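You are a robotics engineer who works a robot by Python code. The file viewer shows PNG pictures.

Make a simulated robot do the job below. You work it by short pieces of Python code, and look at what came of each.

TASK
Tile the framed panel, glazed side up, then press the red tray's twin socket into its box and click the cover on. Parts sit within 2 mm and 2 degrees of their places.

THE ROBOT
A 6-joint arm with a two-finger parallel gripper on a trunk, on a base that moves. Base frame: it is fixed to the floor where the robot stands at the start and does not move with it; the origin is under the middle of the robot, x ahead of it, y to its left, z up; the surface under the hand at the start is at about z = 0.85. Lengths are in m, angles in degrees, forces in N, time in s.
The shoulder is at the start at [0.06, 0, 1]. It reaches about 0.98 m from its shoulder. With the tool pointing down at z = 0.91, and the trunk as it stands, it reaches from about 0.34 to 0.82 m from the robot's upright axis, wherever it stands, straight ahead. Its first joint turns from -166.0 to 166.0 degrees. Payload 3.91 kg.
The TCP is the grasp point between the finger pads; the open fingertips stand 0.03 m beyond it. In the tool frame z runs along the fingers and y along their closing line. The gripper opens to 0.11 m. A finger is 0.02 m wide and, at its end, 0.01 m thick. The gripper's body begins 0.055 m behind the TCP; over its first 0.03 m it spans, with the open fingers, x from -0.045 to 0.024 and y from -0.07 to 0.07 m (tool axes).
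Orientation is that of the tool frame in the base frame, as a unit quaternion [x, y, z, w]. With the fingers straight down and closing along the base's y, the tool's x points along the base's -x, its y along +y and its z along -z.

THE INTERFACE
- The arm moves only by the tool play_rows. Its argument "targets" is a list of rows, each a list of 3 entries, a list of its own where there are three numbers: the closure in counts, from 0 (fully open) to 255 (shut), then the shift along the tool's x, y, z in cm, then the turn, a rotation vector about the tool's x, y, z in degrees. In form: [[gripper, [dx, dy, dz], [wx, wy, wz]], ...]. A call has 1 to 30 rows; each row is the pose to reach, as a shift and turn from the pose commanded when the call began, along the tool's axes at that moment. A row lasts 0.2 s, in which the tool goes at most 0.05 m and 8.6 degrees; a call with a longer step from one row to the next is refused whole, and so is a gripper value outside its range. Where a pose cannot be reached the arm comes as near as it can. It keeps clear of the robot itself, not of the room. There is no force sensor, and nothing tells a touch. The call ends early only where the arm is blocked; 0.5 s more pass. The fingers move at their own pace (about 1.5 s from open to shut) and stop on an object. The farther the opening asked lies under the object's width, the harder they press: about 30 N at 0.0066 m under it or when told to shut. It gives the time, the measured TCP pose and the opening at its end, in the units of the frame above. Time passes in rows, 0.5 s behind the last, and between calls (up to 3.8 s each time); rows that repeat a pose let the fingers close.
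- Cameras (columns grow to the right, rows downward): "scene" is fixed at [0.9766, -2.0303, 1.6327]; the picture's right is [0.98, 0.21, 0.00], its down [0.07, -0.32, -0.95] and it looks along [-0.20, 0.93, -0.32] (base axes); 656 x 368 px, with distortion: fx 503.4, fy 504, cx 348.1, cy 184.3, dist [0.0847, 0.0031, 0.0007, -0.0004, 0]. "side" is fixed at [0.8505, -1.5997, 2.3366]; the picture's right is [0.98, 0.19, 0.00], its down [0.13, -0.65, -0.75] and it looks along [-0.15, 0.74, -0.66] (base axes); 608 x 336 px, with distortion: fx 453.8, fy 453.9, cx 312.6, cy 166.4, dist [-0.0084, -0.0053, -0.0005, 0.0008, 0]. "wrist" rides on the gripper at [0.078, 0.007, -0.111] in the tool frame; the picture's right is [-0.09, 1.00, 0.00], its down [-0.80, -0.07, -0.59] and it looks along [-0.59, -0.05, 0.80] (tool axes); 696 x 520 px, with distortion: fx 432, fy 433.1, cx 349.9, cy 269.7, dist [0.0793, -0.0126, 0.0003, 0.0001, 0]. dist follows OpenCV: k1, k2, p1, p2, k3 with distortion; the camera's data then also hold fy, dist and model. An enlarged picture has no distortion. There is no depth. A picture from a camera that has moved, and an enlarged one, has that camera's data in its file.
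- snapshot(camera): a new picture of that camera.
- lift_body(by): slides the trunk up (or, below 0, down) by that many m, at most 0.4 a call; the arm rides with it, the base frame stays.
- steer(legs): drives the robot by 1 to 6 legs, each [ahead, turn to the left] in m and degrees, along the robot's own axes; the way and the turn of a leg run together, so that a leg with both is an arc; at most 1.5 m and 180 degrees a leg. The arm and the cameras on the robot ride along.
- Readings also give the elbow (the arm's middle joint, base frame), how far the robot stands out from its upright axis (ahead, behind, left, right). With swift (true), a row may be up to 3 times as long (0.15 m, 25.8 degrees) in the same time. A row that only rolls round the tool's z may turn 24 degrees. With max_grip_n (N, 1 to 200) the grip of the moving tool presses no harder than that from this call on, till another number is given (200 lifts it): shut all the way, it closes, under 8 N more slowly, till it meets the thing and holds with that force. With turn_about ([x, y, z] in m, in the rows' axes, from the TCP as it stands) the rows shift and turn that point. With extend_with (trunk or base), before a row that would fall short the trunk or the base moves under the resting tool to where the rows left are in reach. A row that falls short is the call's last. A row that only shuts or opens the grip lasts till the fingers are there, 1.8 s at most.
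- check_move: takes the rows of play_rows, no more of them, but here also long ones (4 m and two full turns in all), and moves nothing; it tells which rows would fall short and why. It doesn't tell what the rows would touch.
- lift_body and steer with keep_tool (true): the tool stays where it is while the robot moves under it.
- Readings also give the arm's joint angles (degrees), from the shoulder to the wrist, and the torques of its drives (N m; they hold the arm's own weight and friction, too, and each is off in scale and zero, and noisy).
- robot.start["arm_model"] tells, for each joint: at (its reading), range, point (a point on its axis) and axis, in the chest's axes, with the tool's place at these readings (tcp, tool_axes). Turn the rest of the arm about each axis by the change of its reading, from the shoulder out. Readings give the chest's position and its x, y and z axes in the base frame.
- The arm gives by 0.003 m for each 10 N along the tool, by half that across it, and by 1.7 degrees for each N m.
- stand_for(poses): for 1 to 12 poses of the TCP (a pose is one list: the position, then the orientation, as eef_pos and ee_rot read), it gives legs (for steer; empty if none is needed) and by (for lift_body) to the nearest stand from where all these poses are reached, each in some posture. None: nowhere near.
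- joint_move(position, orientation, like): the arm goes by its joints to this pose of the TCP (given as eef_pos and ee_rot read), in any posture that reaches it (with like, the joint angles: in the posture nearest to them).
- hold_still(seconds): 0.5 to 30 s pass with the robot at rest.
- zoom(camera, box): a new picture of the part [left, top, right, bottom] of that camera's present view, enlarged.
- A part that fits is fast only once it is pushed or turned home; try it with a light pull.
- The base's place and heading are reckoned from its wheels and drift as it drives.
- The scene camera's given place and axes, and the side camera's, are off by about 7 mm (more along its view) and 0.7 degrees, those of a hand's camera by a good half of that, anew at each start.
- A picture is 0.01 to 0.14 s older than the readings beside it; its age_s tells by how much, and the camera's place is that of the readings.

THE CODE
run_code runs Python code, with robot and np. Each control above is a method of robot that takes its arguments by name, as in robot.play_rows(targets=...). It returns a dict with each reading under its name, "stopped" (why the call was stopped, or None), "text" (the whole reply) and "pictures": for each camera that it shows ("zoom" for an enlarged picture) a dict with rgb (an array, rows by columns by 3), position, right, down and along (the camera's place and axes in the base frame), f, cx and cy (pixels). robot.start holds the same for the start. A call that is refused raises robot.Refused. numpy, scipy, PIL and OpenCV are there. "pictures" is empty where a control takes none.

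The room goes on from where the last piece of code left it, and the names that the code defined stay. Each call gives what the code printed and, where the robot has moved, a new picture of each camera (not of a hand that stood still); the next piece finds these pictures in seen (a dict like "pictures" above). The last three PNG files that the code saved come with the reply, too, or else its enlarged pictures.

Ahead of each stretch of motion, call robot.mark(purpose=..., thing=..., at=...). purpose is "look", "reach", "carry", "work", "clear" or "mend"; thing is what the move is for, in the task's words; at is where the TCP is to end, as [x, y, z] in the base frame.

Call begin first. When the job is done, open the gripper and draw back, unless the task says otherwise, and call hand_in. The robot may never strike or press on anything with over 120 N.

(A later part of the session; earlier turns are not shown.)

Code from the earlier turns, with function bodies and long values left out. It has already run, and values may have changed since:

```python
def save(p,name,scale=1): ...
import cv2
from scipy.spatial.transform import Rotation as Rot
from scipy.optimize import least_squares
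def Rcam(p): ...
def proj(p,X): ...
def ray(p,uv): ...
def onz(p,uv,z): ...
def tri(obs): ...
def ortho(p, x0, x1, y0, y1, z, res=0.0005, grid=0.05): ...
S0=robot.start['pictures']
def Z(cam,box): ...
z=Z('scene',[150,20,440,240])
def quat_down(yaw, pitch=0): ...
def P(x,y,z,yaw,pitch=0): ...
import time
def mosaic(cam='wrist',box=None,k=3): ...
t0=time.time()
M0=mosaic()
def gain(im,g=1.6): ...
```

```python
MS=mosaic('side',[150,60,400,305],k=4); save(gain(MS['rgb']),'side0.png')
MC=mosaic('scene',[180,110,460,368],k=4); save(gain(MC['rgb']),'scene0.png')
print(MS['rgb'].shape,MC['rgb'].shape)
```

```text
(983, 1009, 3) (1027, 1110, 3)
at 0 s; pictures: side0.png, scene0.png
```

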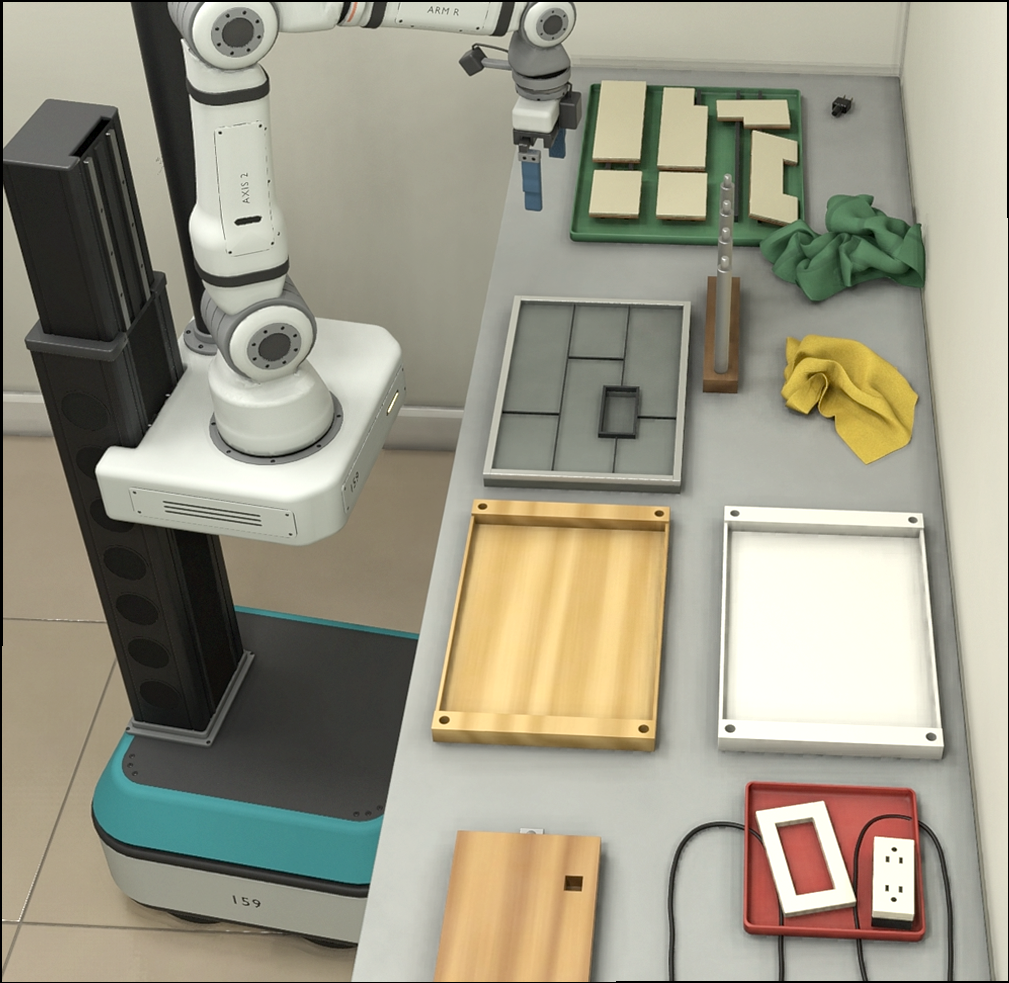

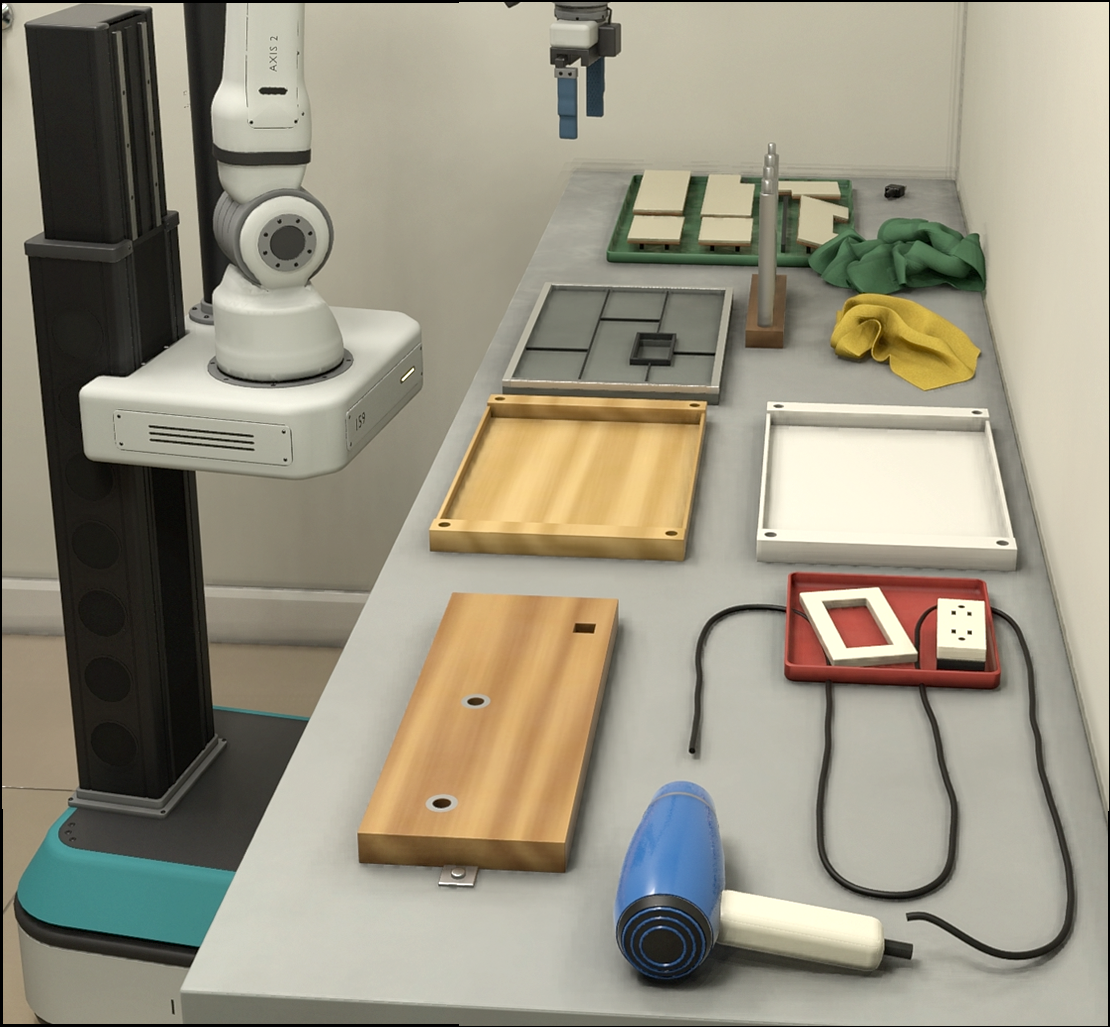

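View /workdir/runs/start0/side0.png

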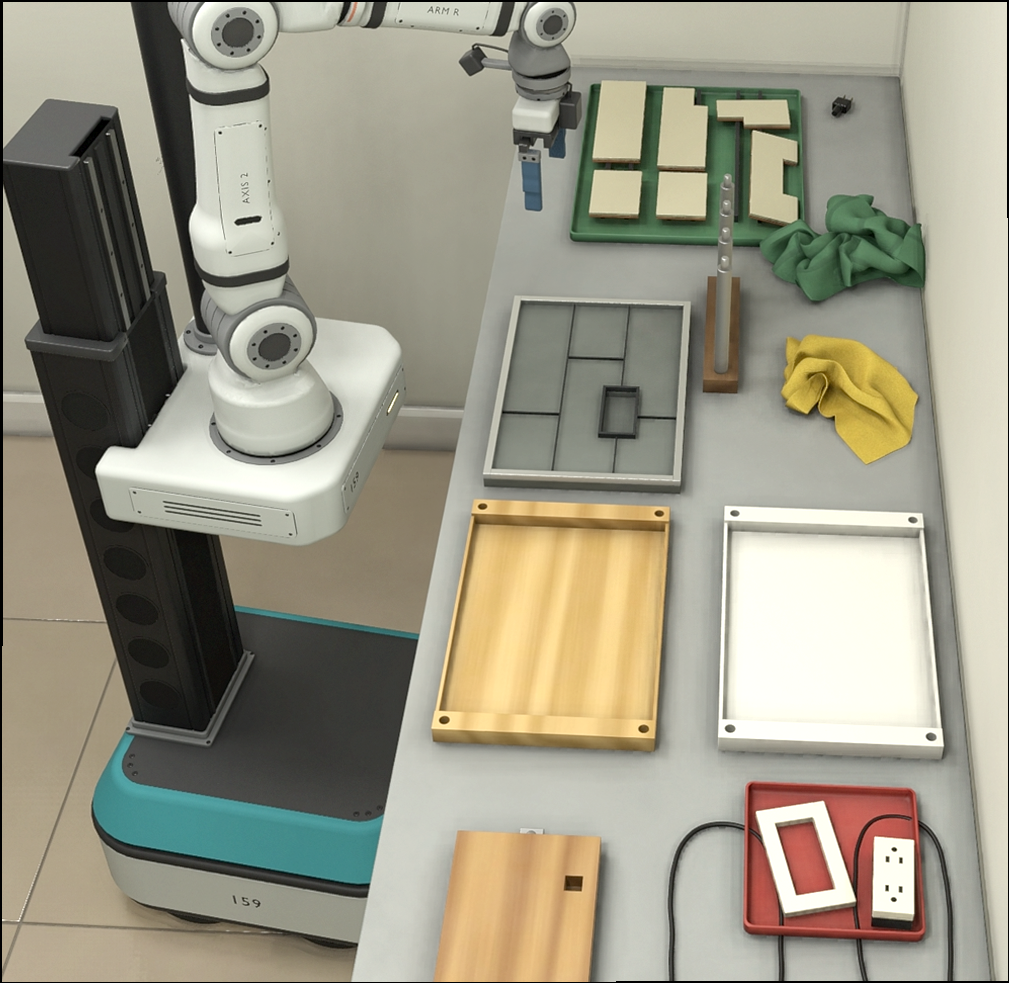

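View /workdir/runs/start0/scene0.png

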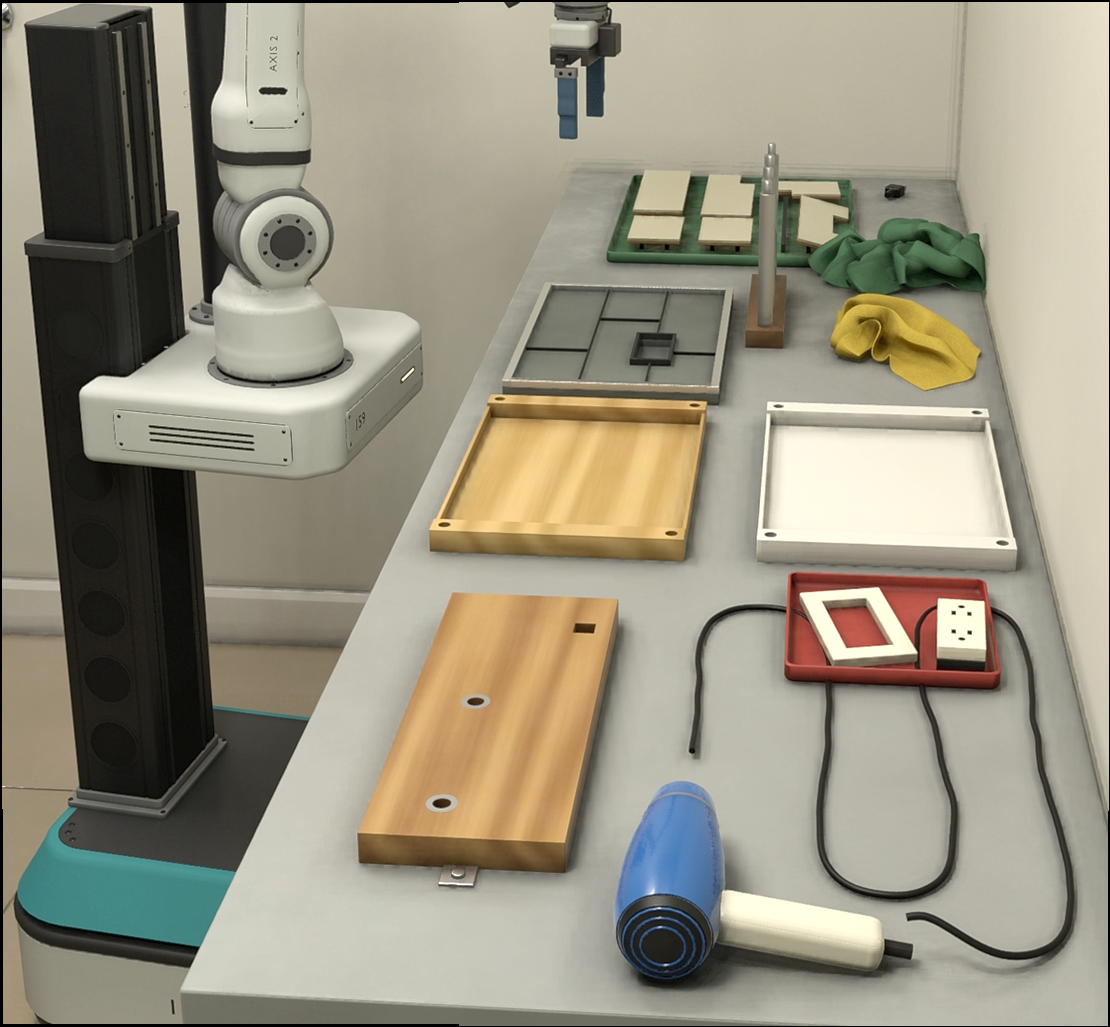

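```python
def crop(M,c,r=60,s=5,g=1.6,marks=None):
    x,y=int(c[0]),int(c[1]); im=np.pad(gain(M['rgb'],g),((r,r),(r,r),(0,0)))[y:y+2*r,x:x+2*r]
    im=cv2.resize(im,None,fx=s,fy=s,interpolation=cv2.INTER_CUBIC)
    if marks is not None:
        for m in np.atleast_2d(marks):
            cv2.drawMarker(im,(int((m[0]-x+r+.5)*s),int((m[1]-y+r+.5)*s)),(255,0,0),cv2.MARKER_CROSS,11,1)
    return im
pts={ # wrist, side, scene
'fr_far_left':((1270,749),(691,301),(734,288)),
'fr_near_right':(None,(484,475),(503,381)),
'fr_far_right':(None,(682,480),(720,387)),
'fr_near_left':(None,(514,296),(544,283)),
'j1':((412,467),(559,413),(589,350)),
'j2':((778,384),(568,357),(600,318)),
'j3':((853,602),(623,358),(660,320)),
'box_nl':((643,588),(604,386),(637,333)),
'box_fl':((697,711),(640,387),(676,335)),
'box_nr':((372,650),(599,433),(630,360)),
'wood_hole':((150,911),(659,513),(695,405)),
'wood_hole2':(None,(483,507),(499,398)),
'wood_hole3':(None,(444,720),(444,524)),
'wood_hole4':(None,(644,729),(671,533)),
'wh1':(None,(734,513),(778,406)),
'wh2':(None,(913,520),(976,412)),
'wh3':(None,(730,729),(770,534)),
'wh4':(None,(931,737),(1002,542)),
'rack_nr':((830,880),(703,379),(746,333)),
'rack_nl':((1451,767),(708,276),(752,274)),
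'tB_fr':((1958,382),(640,214),(681,240)),
'tC_fr':((1903,670),(705,216),(751,242)),
'tC_nr':((1935,462),(657,215),(699,241)),
'tA_fl':(None,(646,81),(691,171)),
'tA_nl':(None,(601,81),(645,170)),
'peg4':(None,(728,175),(771.5,144)),
'peg1':(None,(724.5,257),(768,181)),
'sock_nl':(None,(874,838),(938,599)),
'sock_fl':(None,(913,840),(984,601)),
'cov1':(None,(755,808),(800,592)),
'cov2':(None,(823,801),(879,587)),
'sq':(None,(565,876),(575,623)),
'scr1':(None,(136,512),(118,459)),
'scr2':(None,(291,532),(287,462)),
'led':(None,(393,403),(408,375)),
'finger':(None,(534,210),(569,138)),
}
names=list(pts); cams=[M0,MS,MC]
def adj(p,d):
    R=Rcam(p)@Rot.from_rotvec(d[3:]).as_matrix().T
    q=dict(p); q.update(position=np.array(p['position'])+d[:3],right=R[0],down=R[1],along=R[2]); return q
X0=np.array([tri([(c,uv) for c,uv in zip(cams,pts[n]) if uv is not None])[0] for n in names])
def res(v):
    cs=[adj(c,v[6*i:6*i+6]) for i,c in enumerate(cams)]; X=v[18:].reshape(-1,3); r=[]
    for n,x in zip(names,X):
        for c,uv,sg in zip(cs,pts[n],(2,1,1)):
            if uv is not None: r+=list((proj(c,x)[0]-uv)/sg)
    for i,k in enumerate((0.55,1,1)):
        r+=list(v[6*i:6*i+3]/(0.005*k))+list(v[6*i+3:6*i+6]/np.radians(0.45*k))
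    ix=names.index
    r+=list((X[ix('finger')]-[0.355,0.2402-0.060,1.0802])/0.002)
    for grp in (['fr_far_left','fr_near_right','fr_far_right','fr_near_left'],['wood_hole','wood_hole2','wood_hole3','wood_hole4'],['wh1','wh2','wh3','wh4'],['tB_fr','tC_fr','tC_nr','tA_fl','tA_nl'],['j1','j2','j3']):
        z=X[[ix(g) for g in grp],2]; r+=list((z-z.mean())/0.0005)
    return np.array(r)
s=least_squares(res,np.r_[np.zeros(18),X0.ravel()],loss='soft_l1')
print(s.cost,s.x[:18].reshape(3,6)*[1000,1000,1000,57.3,57.3,57.3])
dS,dC=s.x[6:12].copy(),s.x[12:18].copy()
XA=dict(zip(names,s.x[18:].reshape(-1,3)))
a=XA['fr_far_left']-XA['fr_far_right']; th0=np.arctan2(-a[0],a[1]); print('angle',np.degrees(th0))
def uv_(X): X=np.array(X); return np.stack([X[...,0]*np.cos(th0)+X[...,1]*np.sin(th0),-X[...,0]*np.sin(th0)+X[...,1]*np.cos(th0),X[...,2]],-1)
cs=[adj(c,s.x[6*i:6*i+6]) for i,c in enumerate(cams)]
for n in names: print(n,XA[n],uv_(XA[n]),[np.round(proj(c,XA[n])[0]-uv,1) for c,uv in zip(cs,pts[n]) if uv is not None])
print('edge',uv_(onz(cs[1],[(352,980),(520,130),(1000,980),(900,77)],0.85)),uv_(onz(cs[2],[(181,991),(570,168),(957,180)],0.85)))
```

```text
14.55374782226036 [[-1.5479  1.4931  0.7743  0.0102  0.0757 -0.007 ]
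 [ 2.1453  2.6932  0.1478  0.156  -0.3278  0.0953]
 [-4.0627 -1.7387  0.6386  0.8489 -0.1082  0.9001]]
angle 8.594096644796233
fr_far_left [0.5309 0.3071 0.8698] [0.5708 0.2243 0.8698] [array([0.4, 0.2]), array([-0. ,  0.7]), array([-0.2, -0.1])]
fr_near_right [ 0.3509 -0.077   0.8698] [ 0.3355 -0.1286  0.8698] [array([-0.1, -0.1]), array([0.1, 0.1])]
fr_far_right [ 0.5831 -0.0386  0.8697] [ 0.5708 -0.1253  0.8697] [array([-0.3,  0.1]), array([ 0.3, -0.2])]
fr_near_left [0.2967 0.2713 0.8697] [0.3339 0.2239 0.8697] [array([-0.3,  0.1]), array([ 0.3, -0.2])]
j1 [0.4114 0.0561 0.8652] [ 0.4152 -0.0061  0.8652] [array([-0.2, -0.2]), array([0.7, 0. ]), array([-0.2, -0.4])]
j2 [0.3964 0.1672 0.8652] [0.417  0.1061 0.8652] [array([-0.6, -0.8]), array([ 0.6, -0.7]), array([0.6, 0.2])]
j3 [0.4665 0.177  0.8653] [0.4877 0.1053 0.8653] [array([ 0.2, -0.1]), array([0.3, 0.4]), array([-0.3,  0. ])]
box_nl [0.4543 0.1143 0.8688] [0.4663 0.0451 0.8688] [array([-0. ,  0.1]), array([-0.5, -0.2]), array([0.4, 0.2])]
box_fl [0.4997 0.1202 0.869 ] [0.512  0.0442 0.869 ] [array([-0. , -0.4]), array([-0.3,  0.4]), array([ 0.6, -0.5])]
box_nr [0.4681 0.0234 0.8694] [ 0.4663 -0.0468  0.8694] [array([0.3, 0.1]), array([-0.6,  0.6]), array([ 0.2, -0.5])]
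wood_hole [ 0.5677 -0.0996  0.8704] [ 0.5465 -0.1833  0.8704] [array([-0.,  1.]), array([-0. , -0.2]), array([-0.5, -0.1])]
wood_hole2 [ 0.3638 -0.1311  0.8707] [ 0.3402 -0.184   0.8707] [array([-0.7, -0.3]), array([0.6, 0.7])]
wood_hole3 [ 0.4096 -0.4471  0.8707] [ 0.3382 -0.5033  0.8707] [array([-0. , -0.2]), array([0. , 0.3])]
wood_hole4 [ 0.6143 -0.4176  0.8706] [ 0.545  -0.5047  0.8706] [array([-0.4, -0.1]), array([0.4, 0.2])]
wh1 [ 0.6537 -0.0837  0.8714] [ 0.6339 -0.1804  0.8714] [array([0.2, 0.2]), array([-0.2, -0.4])]
wh2 [ 0.8581 -0.0534  0.8715] [ 0.8405 -0.181   0.8715] [array([-0.5,  0. ]), array([ 0.5, -0. ])]
wh3 [ 0.7014 -0.4007  0.8715] [ 0.6337 -0.501   0.8715] [array([-0.2, -0. ]), array([0.2, 0.1])]
wh4 [ 0.9055 -0.3697  0.8715] [ 0.8401 -0.5008  0.8715] [array([-0.2, -0.2]), array([0.1, 0.3])]
rack_nr [0.5756 0.1507 0.8685] [0.5916 0.063  0.8685] [array([ 0.2, -0.4]), array([0.4, 1.3]), array([-0.1, -1.4])]
rack_nl [0.543  0.3676 0.8704] [0.5918 0.2823 0.8704] [array([-0.1, -0.1]), array([-0.2, -0. ]), array([ 0.3, -0.1])]
tB_fr [0.4228 0.4925 0.8711] [0.4916 0.4238 0.8711] [array([0.1, 0.5]), array([-0.5, -0.2]), array([-0.1, -0. ])]
tC_fr [0.516  0.5059 0.8713] [0.5858 0.4231 0.8713] [array([-0.3, -1.3]), array([1. , 0.1]), array([ 0.3, -0.2])]
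tC_nr [0.4464 0.4939 0.871 ] [0.5152 0.4217 0.871 ] [array([0.4, 1.4]), array([-0.9,  0.2]), array([-0.6, -0.1])]
tA_fl [0.3591 0.8526 0.8712] [0.4825 0.7894 0.8712] [array([ 0. , -0.2]), array([-0. ,  0.5])]
tA_nl [0.2905 0.8387 0.8712] [0.4126 0.7859 0.8712] [array([ 0.4, -0.4]), array([-0.4,  1. ])]
peg4 [0.5667 0.3547 1.044 ] [0.6133 0.266  1.044 ] [array([-0.4,  0. ]), array([ 0.4, -0. ])]
peg1 [0.593  0.1772 1.044 ] [0.6129 0.0866 1.044 ] [array([ 0.2, -0. ]), array([-0.2,  0. ])]
sock_nl [ 0.8617 -0.5129  0.8803] [ 0.7754 -0.6359  0.8803] [array([ 0.3, -0. ]), array([-0.2,  0. ])]
sock_fl [ 0.8991 -0.5077  0.8803] [ 0.8131 -0.6363  0.8803] [array([ 0.3, -0. ]), array([-0.3,  0. ])]
cov1 [ 0.742  -0.4849  0.8594] [ 0.6612 -0.5903  0.8594] [array([ 0.6, -0. ]), array([-0.5,  0. ])]
cov2 [ 0.8073 -0.4648  0.862 ] [ 0.7288 -0.5802  0.862 ] [array([ 0.5, -0. ]), array([-0.4,  0. ])]
sq [ 0.5771 -0.6099  0.8729] [ 0.4795 -0.6893  0.8729] [array([ 0.1, -0. ]), array([-0.,  0.])]
scr1 [-0.1023 -0.1018  0.7445] [-0.1164 -0.0853  0.7445] [array([ 0.5, -0. ]), array([-0.5, -0. ])]
scr2 [ 0.1127 -0.1203  0.7694] [ 0.0935 -0.1358  0.7694] [array([ 0.4, -0. ]), array([-0.4, -0. ])]
led [0.1714 0.1125 0.7932] [0.1863 0.0856 0.7932] [array([-0.1,  0. ]), array([0.1, 0. ])]
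finger [0.356  0.1793 1.0797] [0.3788 0.1241 1.0797] [array([-0. , -1.1]), array([-0.2,  0.5])]
edge [[ 0.2911 -0.7963  0.85  ]
 [ 0.2958  0.6687  0.85  ]
 [ 0.888  -0.7665  0.85  ]
 [ 0.8851  0.86    0.85  ]] [[ 0.2913 -1.1451  0.85  ]
 [ 0.2882  0.8751  0.85  ]
 [ 0.8869  0.8572  0.85  ]]
at 0 s; pictures: none, as the robot has not moved
```

```python
def xy_(U):
    U=np.array(U,float); return np.stack([U[...,0]*np.cos(th0)-U[...,1]*np.sin(th0),U[...,0]*np.sin(th0)+U[...,1]*np.cos(th0),U[...,2]],-1)
MSc,MCc=adj(MS,dS),adj(MC,dC)
print('F',uv_(onz(MSc,[(717,100),(788,100),(790,126),(744,124),(717,118)],0.871)))
print('D',uv_(onz(MSc,[(663,87),(694,87),(694,105),(708,105),(705,169),(658,167)],0.871)))
print('A',uv_(onz(MSc,[(601,81),(646,81),(641,160),(593,158)],0.871)))
print('B',uv_(onz(MSc,[(593,170),(642,171),(640,214),(590,213)],0.871)))
for n,a_,b_ in (('E nl',(752,130),(802,196)),('E fl',(797,140),(848,206)),('E nr',(749,215),(798,238))):
    X,e=tri([(MSc,a_),(MCc,b_)]); print(n,uv_(X),e)
def brief(r):
    print({k:r[k] for k in ('stopped','t','eef_pos','ee_rot','grip_width','joint angles','joint torques','robot x, y, heading','stands out') if k in r})
robot.mark(purpose='reach',thing='tiles',at=[float(x) for x in xy_([0.355,0.59,1.11])])
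r=robot.steer(legs=[[-0.138,98.7],[0.337,0]]); brief(r)
```

```text
F [[0.5948 0.7383 0.871 ]
 [0.7043 0.7444 0.871 ]
 [0.7067 0.6692 0.871 ]
 [0.6371 0.671  0.871 ]
 [0.5959 0.6859 0.871 ]]
D [[0.5098 0.7723 0.871 ]
 [0.5581 0.7751 0.871 ]
 [0.5598 0.7216 0.871 ]
 [0.5813 0.7228 0.871 ]
 [0.5813 0.5441 0.871 ]
 [0.5123 0.5456 0.871 ]]
A [[0.4121 0.785  0.871 ]
 [0.4825 0.789  0.871 ]
 [0.4865 0.5629 0.871 ]
 [0.4155 0.5643 0.871 ]]
B [[0.4178 0.5324 0.871 ]
 [0.4894 0.5337 0.871 ]
 [0.4923 0.4235 0.871 ]
 [0.4215 0.4221 0.871 ]]
E nl [0.6502 0.648  0.8752] [array([ 0.7, -0. ]), array([-0.7,  0. ])]
E fl [0.7174 0.6421 0.8637] [array([ 0., -0.]), array([-0.,  0.])]
E nr [0.6471 0.4163 0.8801] [array([ 0.6, -0. ]), array([-0.6,  0. ])]
{'stopped': None, 't': 6.8, 'eef_pos': [-0.4014, 0.5597, 1.111], 'ee_rot': [0.751, -0.66, 0.0, 0.0], 'grip_width': 0.1099, 'joint angles': [-39.0, -2.6, 0.0, 111.7, 0.0, 71.1, 39.0], 'joint torques': [-0.63, -7.24, 0.46, -6.86, -0.12, -0.17, -0.08], 'robot x, y, heading': [-0.1187, 0.2375, 97.2], 'stands out': [0.41, 0.26, 0.31, 0.263]}
at 7 s; pictures: scene, wrist, side
```

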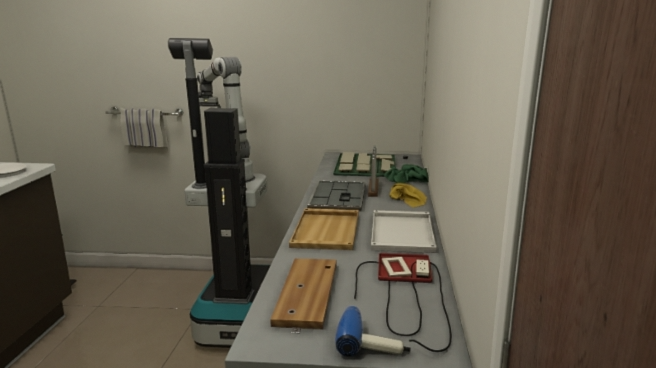

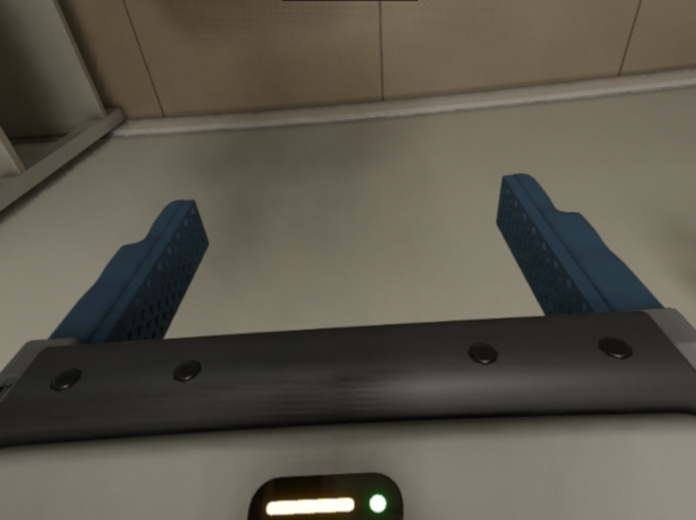

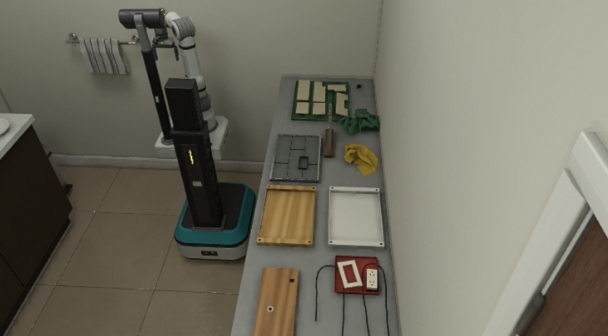

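```python
z=Z('wrist',[0,0,300,240]); im=gain(z['rgb']).copy()
for u,zz,col in ((0.292,0.85,(255,0,0)),(0.292,0.0,(0,255,0)),(0.35,0,(0,255,255)),(0.40,0,(255,255,0))):
    q=proj(z,xy_([[u,v,zz] for v in np.linspace(0.45,0.87,15)]))
    for p in q: cv2.circle(im,(int(p[0]),int(p[1])),2,col,-1)
save(im,'a1.png',1.5)
print(uv_([*r['robot x, y, heading'][:2],0]))
```

```text
[-0.0819  0.2526  0.    ]
at 7 s; pictures: a1.png
```

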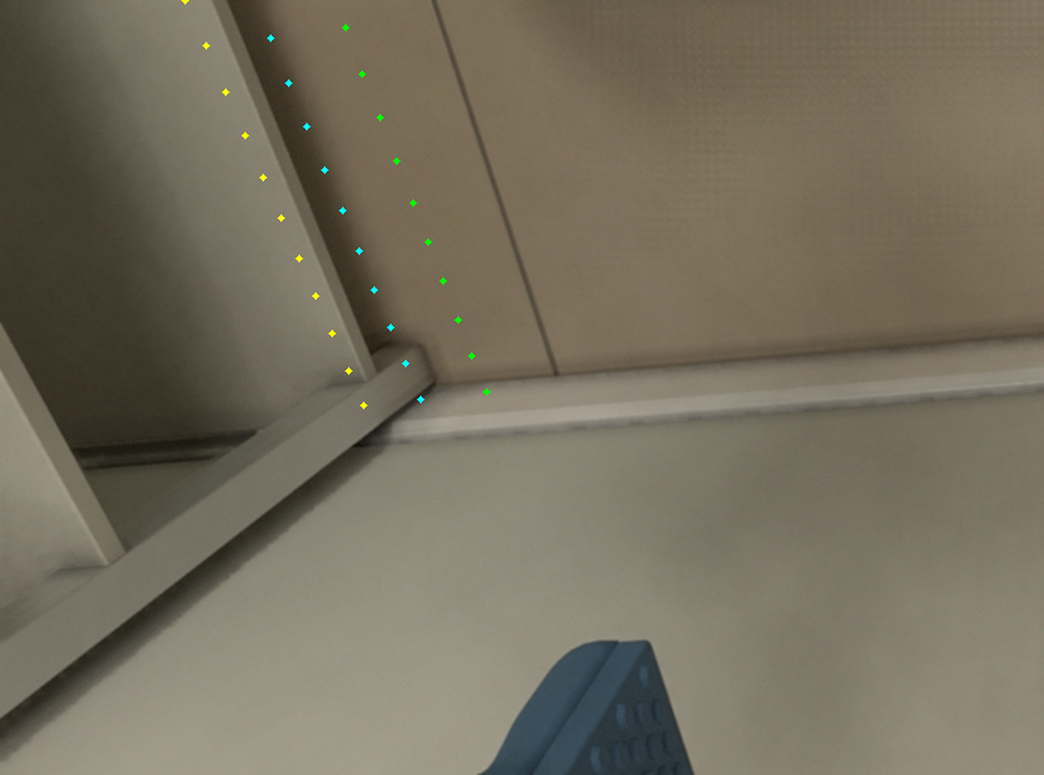

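```python
r=robot.steer(legs=[[0.155,-88.6]]); brief(r)
print(uv_([*r['robot x, y, heading'][:2],0]))
```

```text
{'stopped': None, 't': 11.3, 'eef_pos': [0.2693, 0.6717, 1.1115], 'ee_rot': [-0.092, 0.996, -0.002, -0.001], 'grip_width': 0.1099, 'joint angles': [-38.9, -2.7, 0.0, 111.7, -0.1, 71.1, 38.9], 'joint torques': [0.04, -7.2, 0.06, -7.46, 0.0, -0.14, -0.15], 'robot x, y, heading': [-0.038, 0.3682, 10.6], 'stands out': [0.411, 0.26, 0.309, 0.263]}
[0.0174 0.3697 0.    ]
at 11 s; pictures: scene, wrist, side
```

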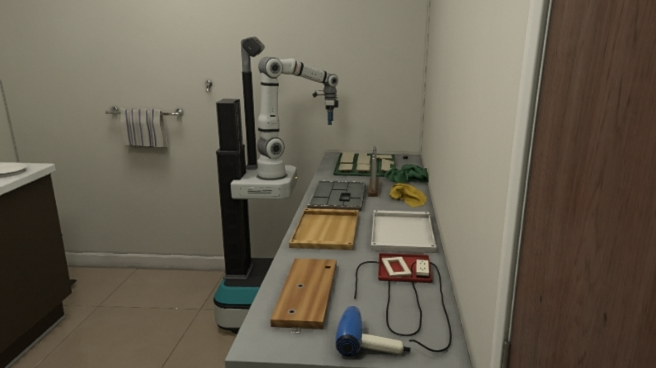

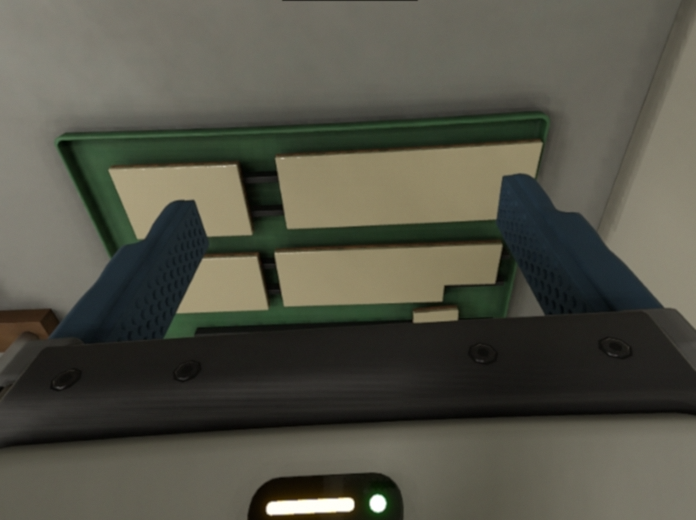

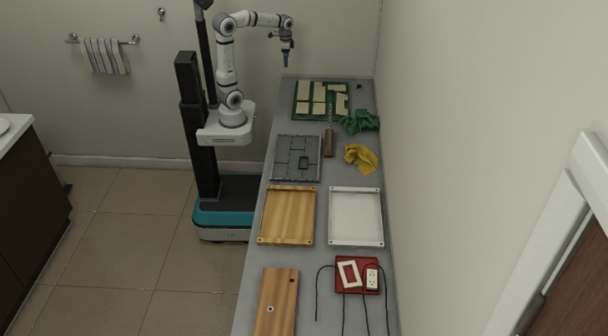

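```python
def T_of(pos,q):
    T=np.eye(4); T[:3,:3]=Rot.from_quat(q).as_matrix(); T[:3,3]=pos; return T
def Tcam(p):
    T=np.eye(4); T[:3,:3]=Rcam(p).T; T[:3,3]=p['position']; return T
def Tr(r): return T_of(r['eef_pos'],r['ee_rot'])
V={}
def view(name,r,box=None,k=3,show=True):
    M=mosaic('wrist',box,k); M['r']={k_:r[k_] for k_ in r if k_ not in('pictures','text')}; V[name]=M
    if show: save(gain(M['rgb'],1.45),name+'.png')
    X=np.linalg.inv(Tr(r))@Tcam(M)
    print(name,'cam in tool',X[:3,3],Rot.from_matrix(X[:3,:3]).as_rotvec(degrees=True))
    return M
M0['r']={k_:robot.start[k_] for k_ in robot.start if k_ not in('pictures','text')}; V['v0']=M0
X=np.linalg.inv(Tr(robot.start))@Tcam(M0); print(X[:3,3],Rot.from_matrix(X[:3,:3]).as_rotvec(degrees=True))
M1=view('v1',r)
print(r['text']); print({k:v for k,v in r['pictures']['wrist'].items() if k!='rgb'} if r['pictures'] else None, M1['position'])
```

```text
[ 0.0753  0.0058 -0.1134] [-27.4582 -30.1478  91.5876]
v1 cam in tool [ 0.0774  0.0061 -0.1122] [-27.6272 -30.1992  91.5121]
t: 11.3
eef_pos: [0.2693, 0.6717, 1.1115]
ee_rot: [-0.092, 0.996, -0.002, -0.001]
grip_width: 0.1099
joint angles: [-38.9, -2.7, 0.0, 111.7, -0.1, 71.1, 38.9]
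joint torques: [0.04, -7.2, 0.06, -7.46, 0.0, -0.14, -0.15]
elbow: [0.0343, 0.3934, 1.3986]
trunk travel left (down, up): [-0.425, 0.185]
robot x, y, heading: [-0.038, 0.3682, 10.6]
stands out: [0.411, 0.26, 0.309, 0.263]
chest position: [-0.0377, 0.3705, 1.0002]
chest axes: [[0.9832, 0.1824, 0.0], [-0.1824, 0.9832, 0.0], [0.0, 0.0, 1.0]]
None [0.1923 0.664  1.2239]
at 11 s; pictures: none, as the robot has not moved
```

View /workdir/runs/start0/v1.png

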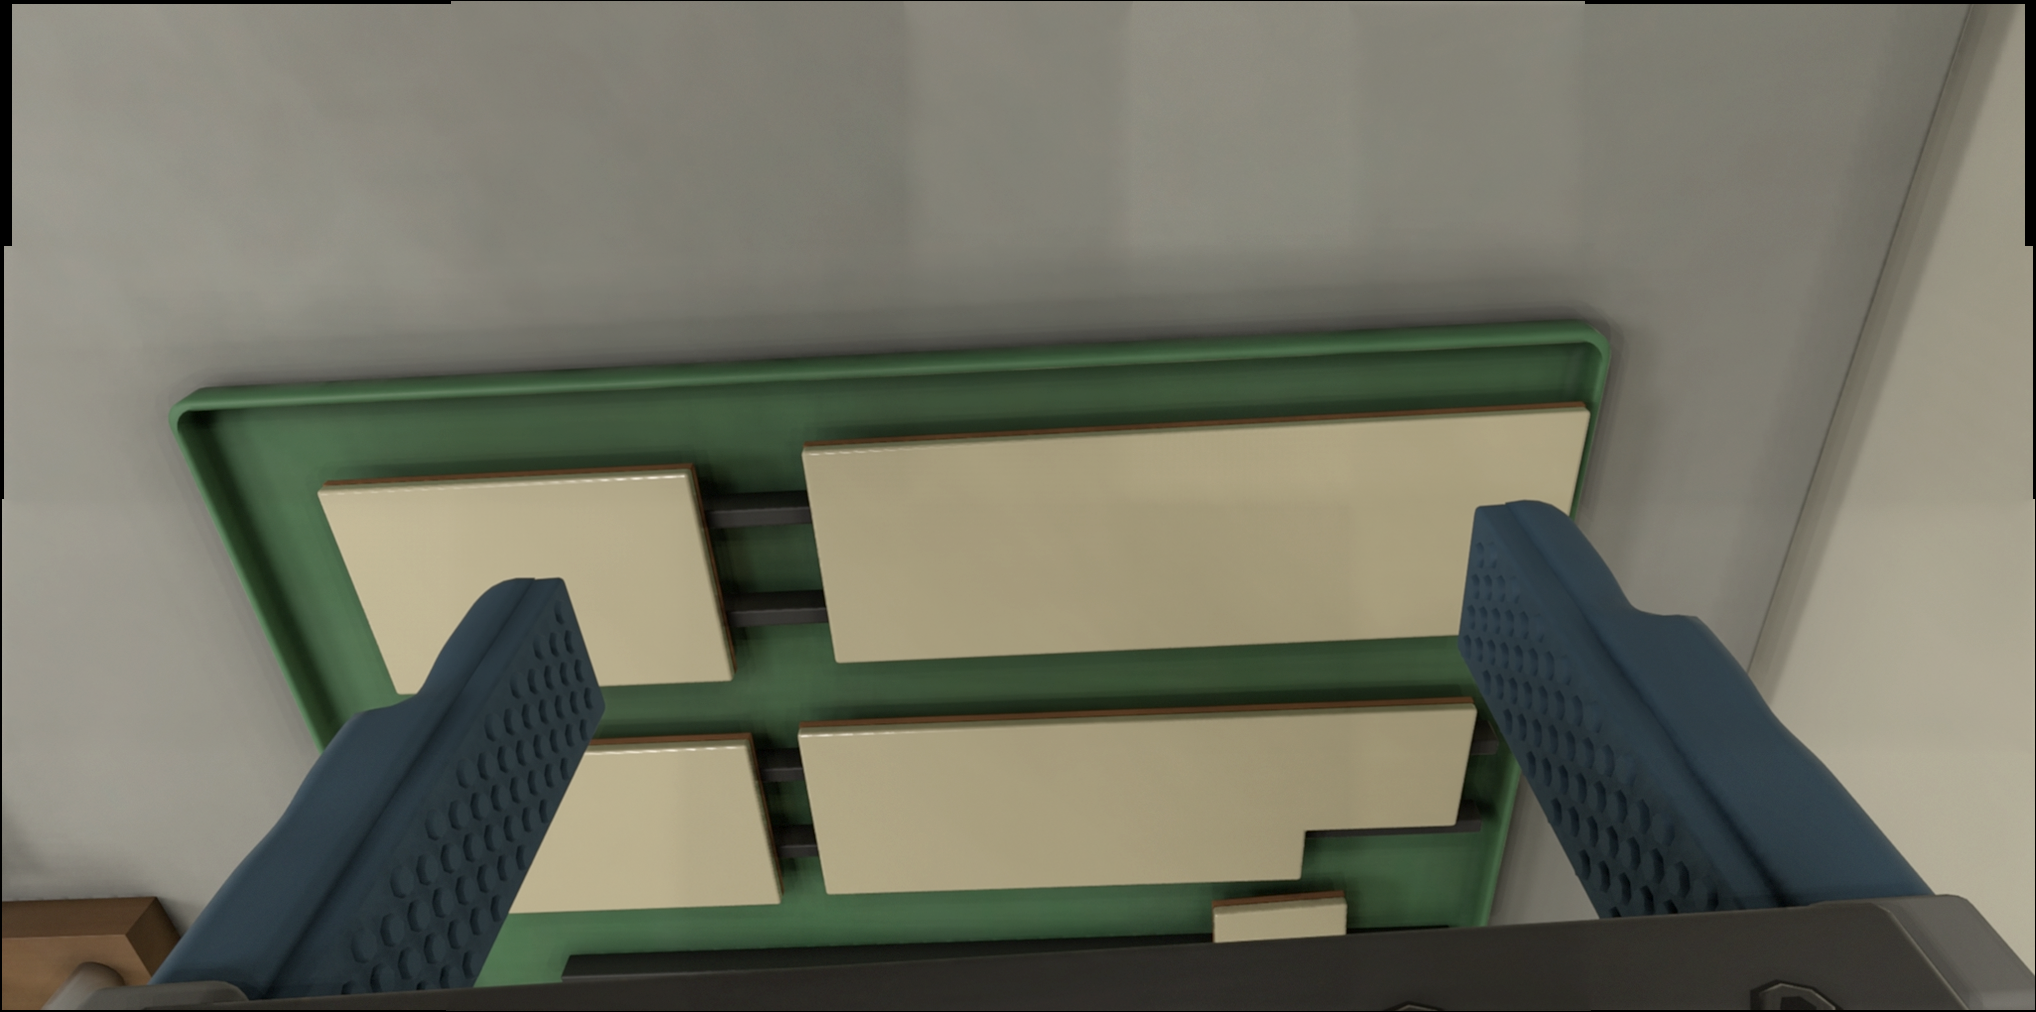

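```python
pp={'B':[(318,490),(689,474),(732,681),(398,694)],'A':[(803,452),(1590,410),(1460,635),(836,662)],'D':[(799,733),(1476,708),(1455,825),(1305,831),(1301,879),(827,894)],'C':[(750,744),(780,904)],'F':[(1214,911),(1346,903)]}
for n,p in pp.items(): print(n,uv_(onz(M1,p,0.871))[:,:2].round(4).tolist())
Xn=np.eye(4); Xn[:3,3]=[0.078,0.007,-0.111]; Xn[:3,:3]=Rot.from_rotvec([-27.54,-30.17,91.55],degrees=True).as_matrix()
def camat(M,T):
    q=dict(M); q.update(position=T[:3,3].copy(),right=T[:3,0].copy(),down=T[:3,1].copy(),along=T[:3,2].copy()); return q
Mt=camat(M1,Xn)
F=[[.01,-.055,.03],[-.01,-.055,.03],[.01,.055,.03],[-.01,.055,.03]]
print(proj(Mt,F))
fp=[(563,580),(605,707),(1478,508),(1459,642)]
print(onz(Mt,fp,0.03))
ims=[crop(M1,p,40,6,2.2,marks=proj(Mt,F)) for p in fp]
save(np.hstack(ims)[:, :1900],'a1.png')
za=Z('wrist',[150,180,266,267]); zb=Z('wrist',[470,160,586,247])
save(np.hstack([gain(za['rgb'],2.2),gain(zb['rgb'],2.2)]),'a2.png')
zc=Z('wrist',[200,130,316,217]); save(gain(zc['rgb'],1.5),'a3.png')
```

```text
B [[0.4324, 0.4133], [0.4333, 0.5221], [0.5032, 0.5213], [0.5025, 0.4127]]
A [[0.4284, 0.5559], [0.4278, 0.7767], [0.4983, 0.751], [0.4979, 0.5555]]
D [[0.5243, 0.5396], [0.5259, 0.7601], [0.5741, 0.7602], [0.5741, 0.7087], [0.596, 0.7089], [0.5945, 0.5386]]
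C [[0.5278, 0.5227], [0.5984, 0.5209]]
F [[0.6098, 0.6783], [0.6083, 0.7259]]
[[ 564.5607  579.3968]
 [ 610.4211  716.8217]
 [1486.4899  504.1807]
 [1467.0448  652.0237]]
[[ 0.0099 -0.0552  0.03  ]
 [-0.0084 -0.0553  0.03  ]
 [ 0.0096  0.0541  0.03  ]
 [-0.0084  0.0538  0.03  ]]
at 11 s; pictures: a1.png, a2.png, a3.png
```

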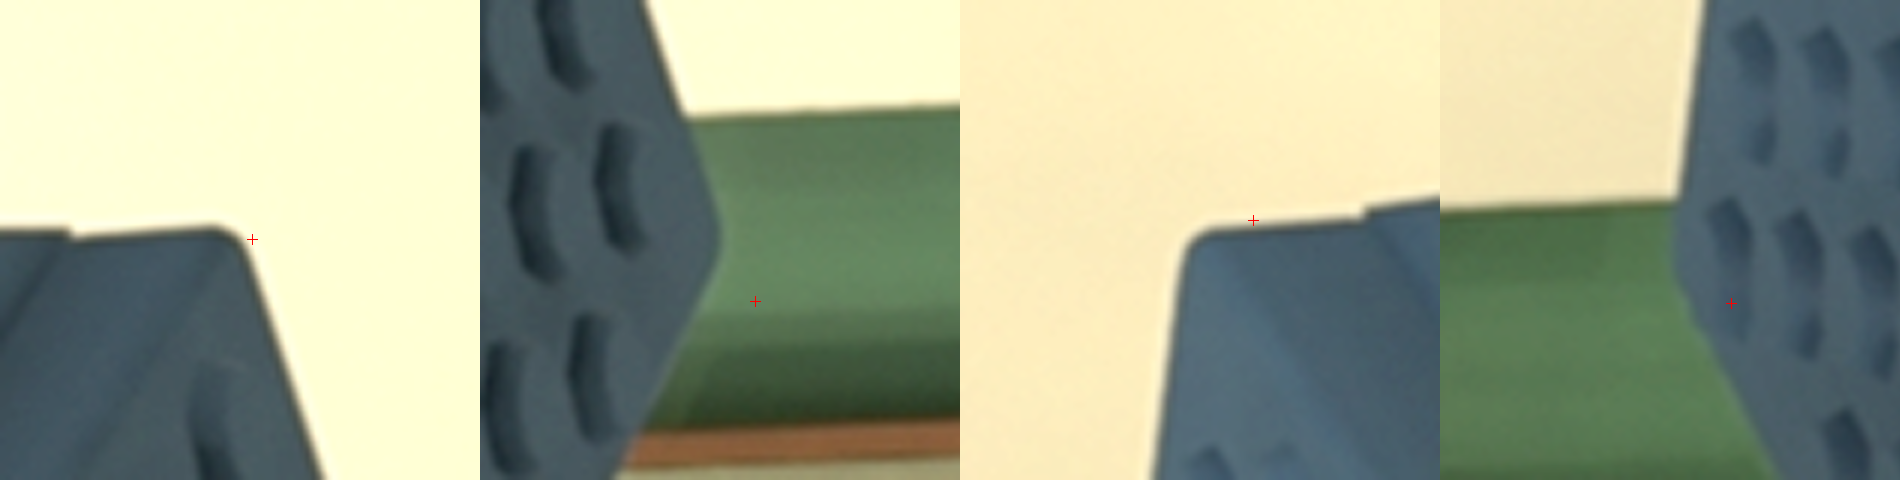

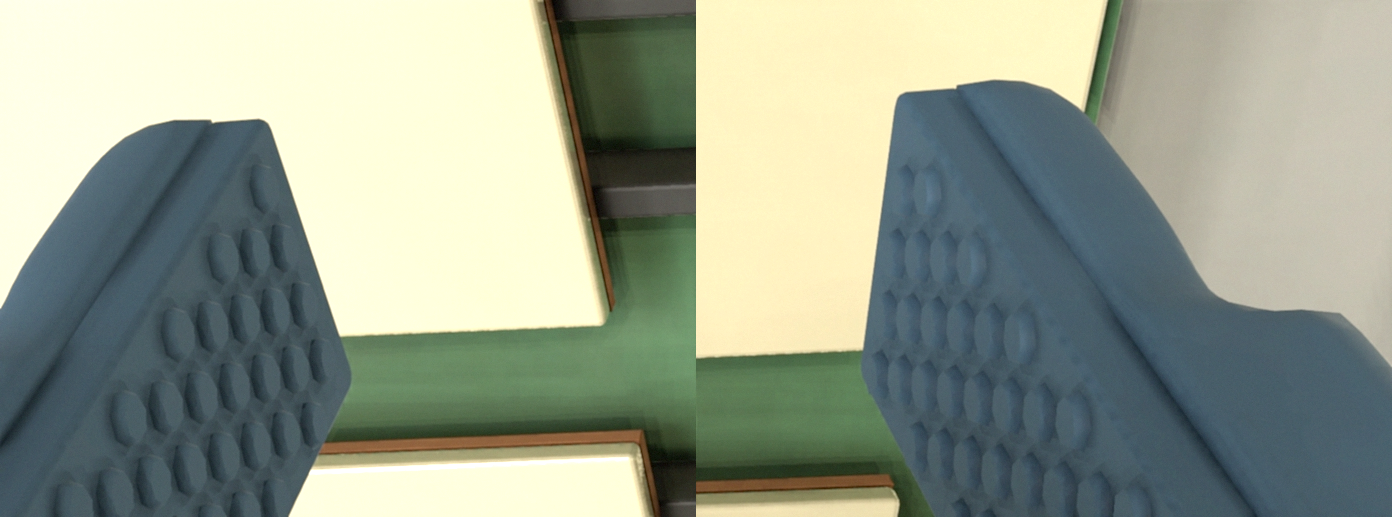

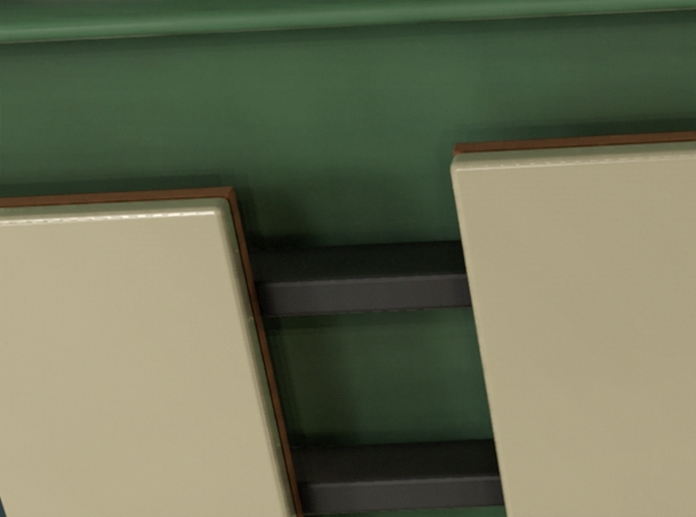

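```python
za=adj(Z('scene',[325,140,435,202]),dC); zb=adj(Z('scene',[295,165,405,227]),dC)
def cropb(M,box,s,g=1.6):
    im=gain(M['rgb'],g)[box[1]:box[3],box[0]:box[2]]
    return cv2.resize(im,None,fx=s,fy=s,interpolation=cv2.INTER_CUBIC)
save(cropb(za,[40,60,440,230],4),'a1.png'); save(cropb(zb,[60,80,440,300],4),'a2.png')
print(za['f'],zb['f'])
save(cropb(M0,[330,340,930,880],2.5,2.0),'a3.png')
```

```text
3007.2 3005.0
at 11 s; pictures: a1.png, a2.png, a3.png
```

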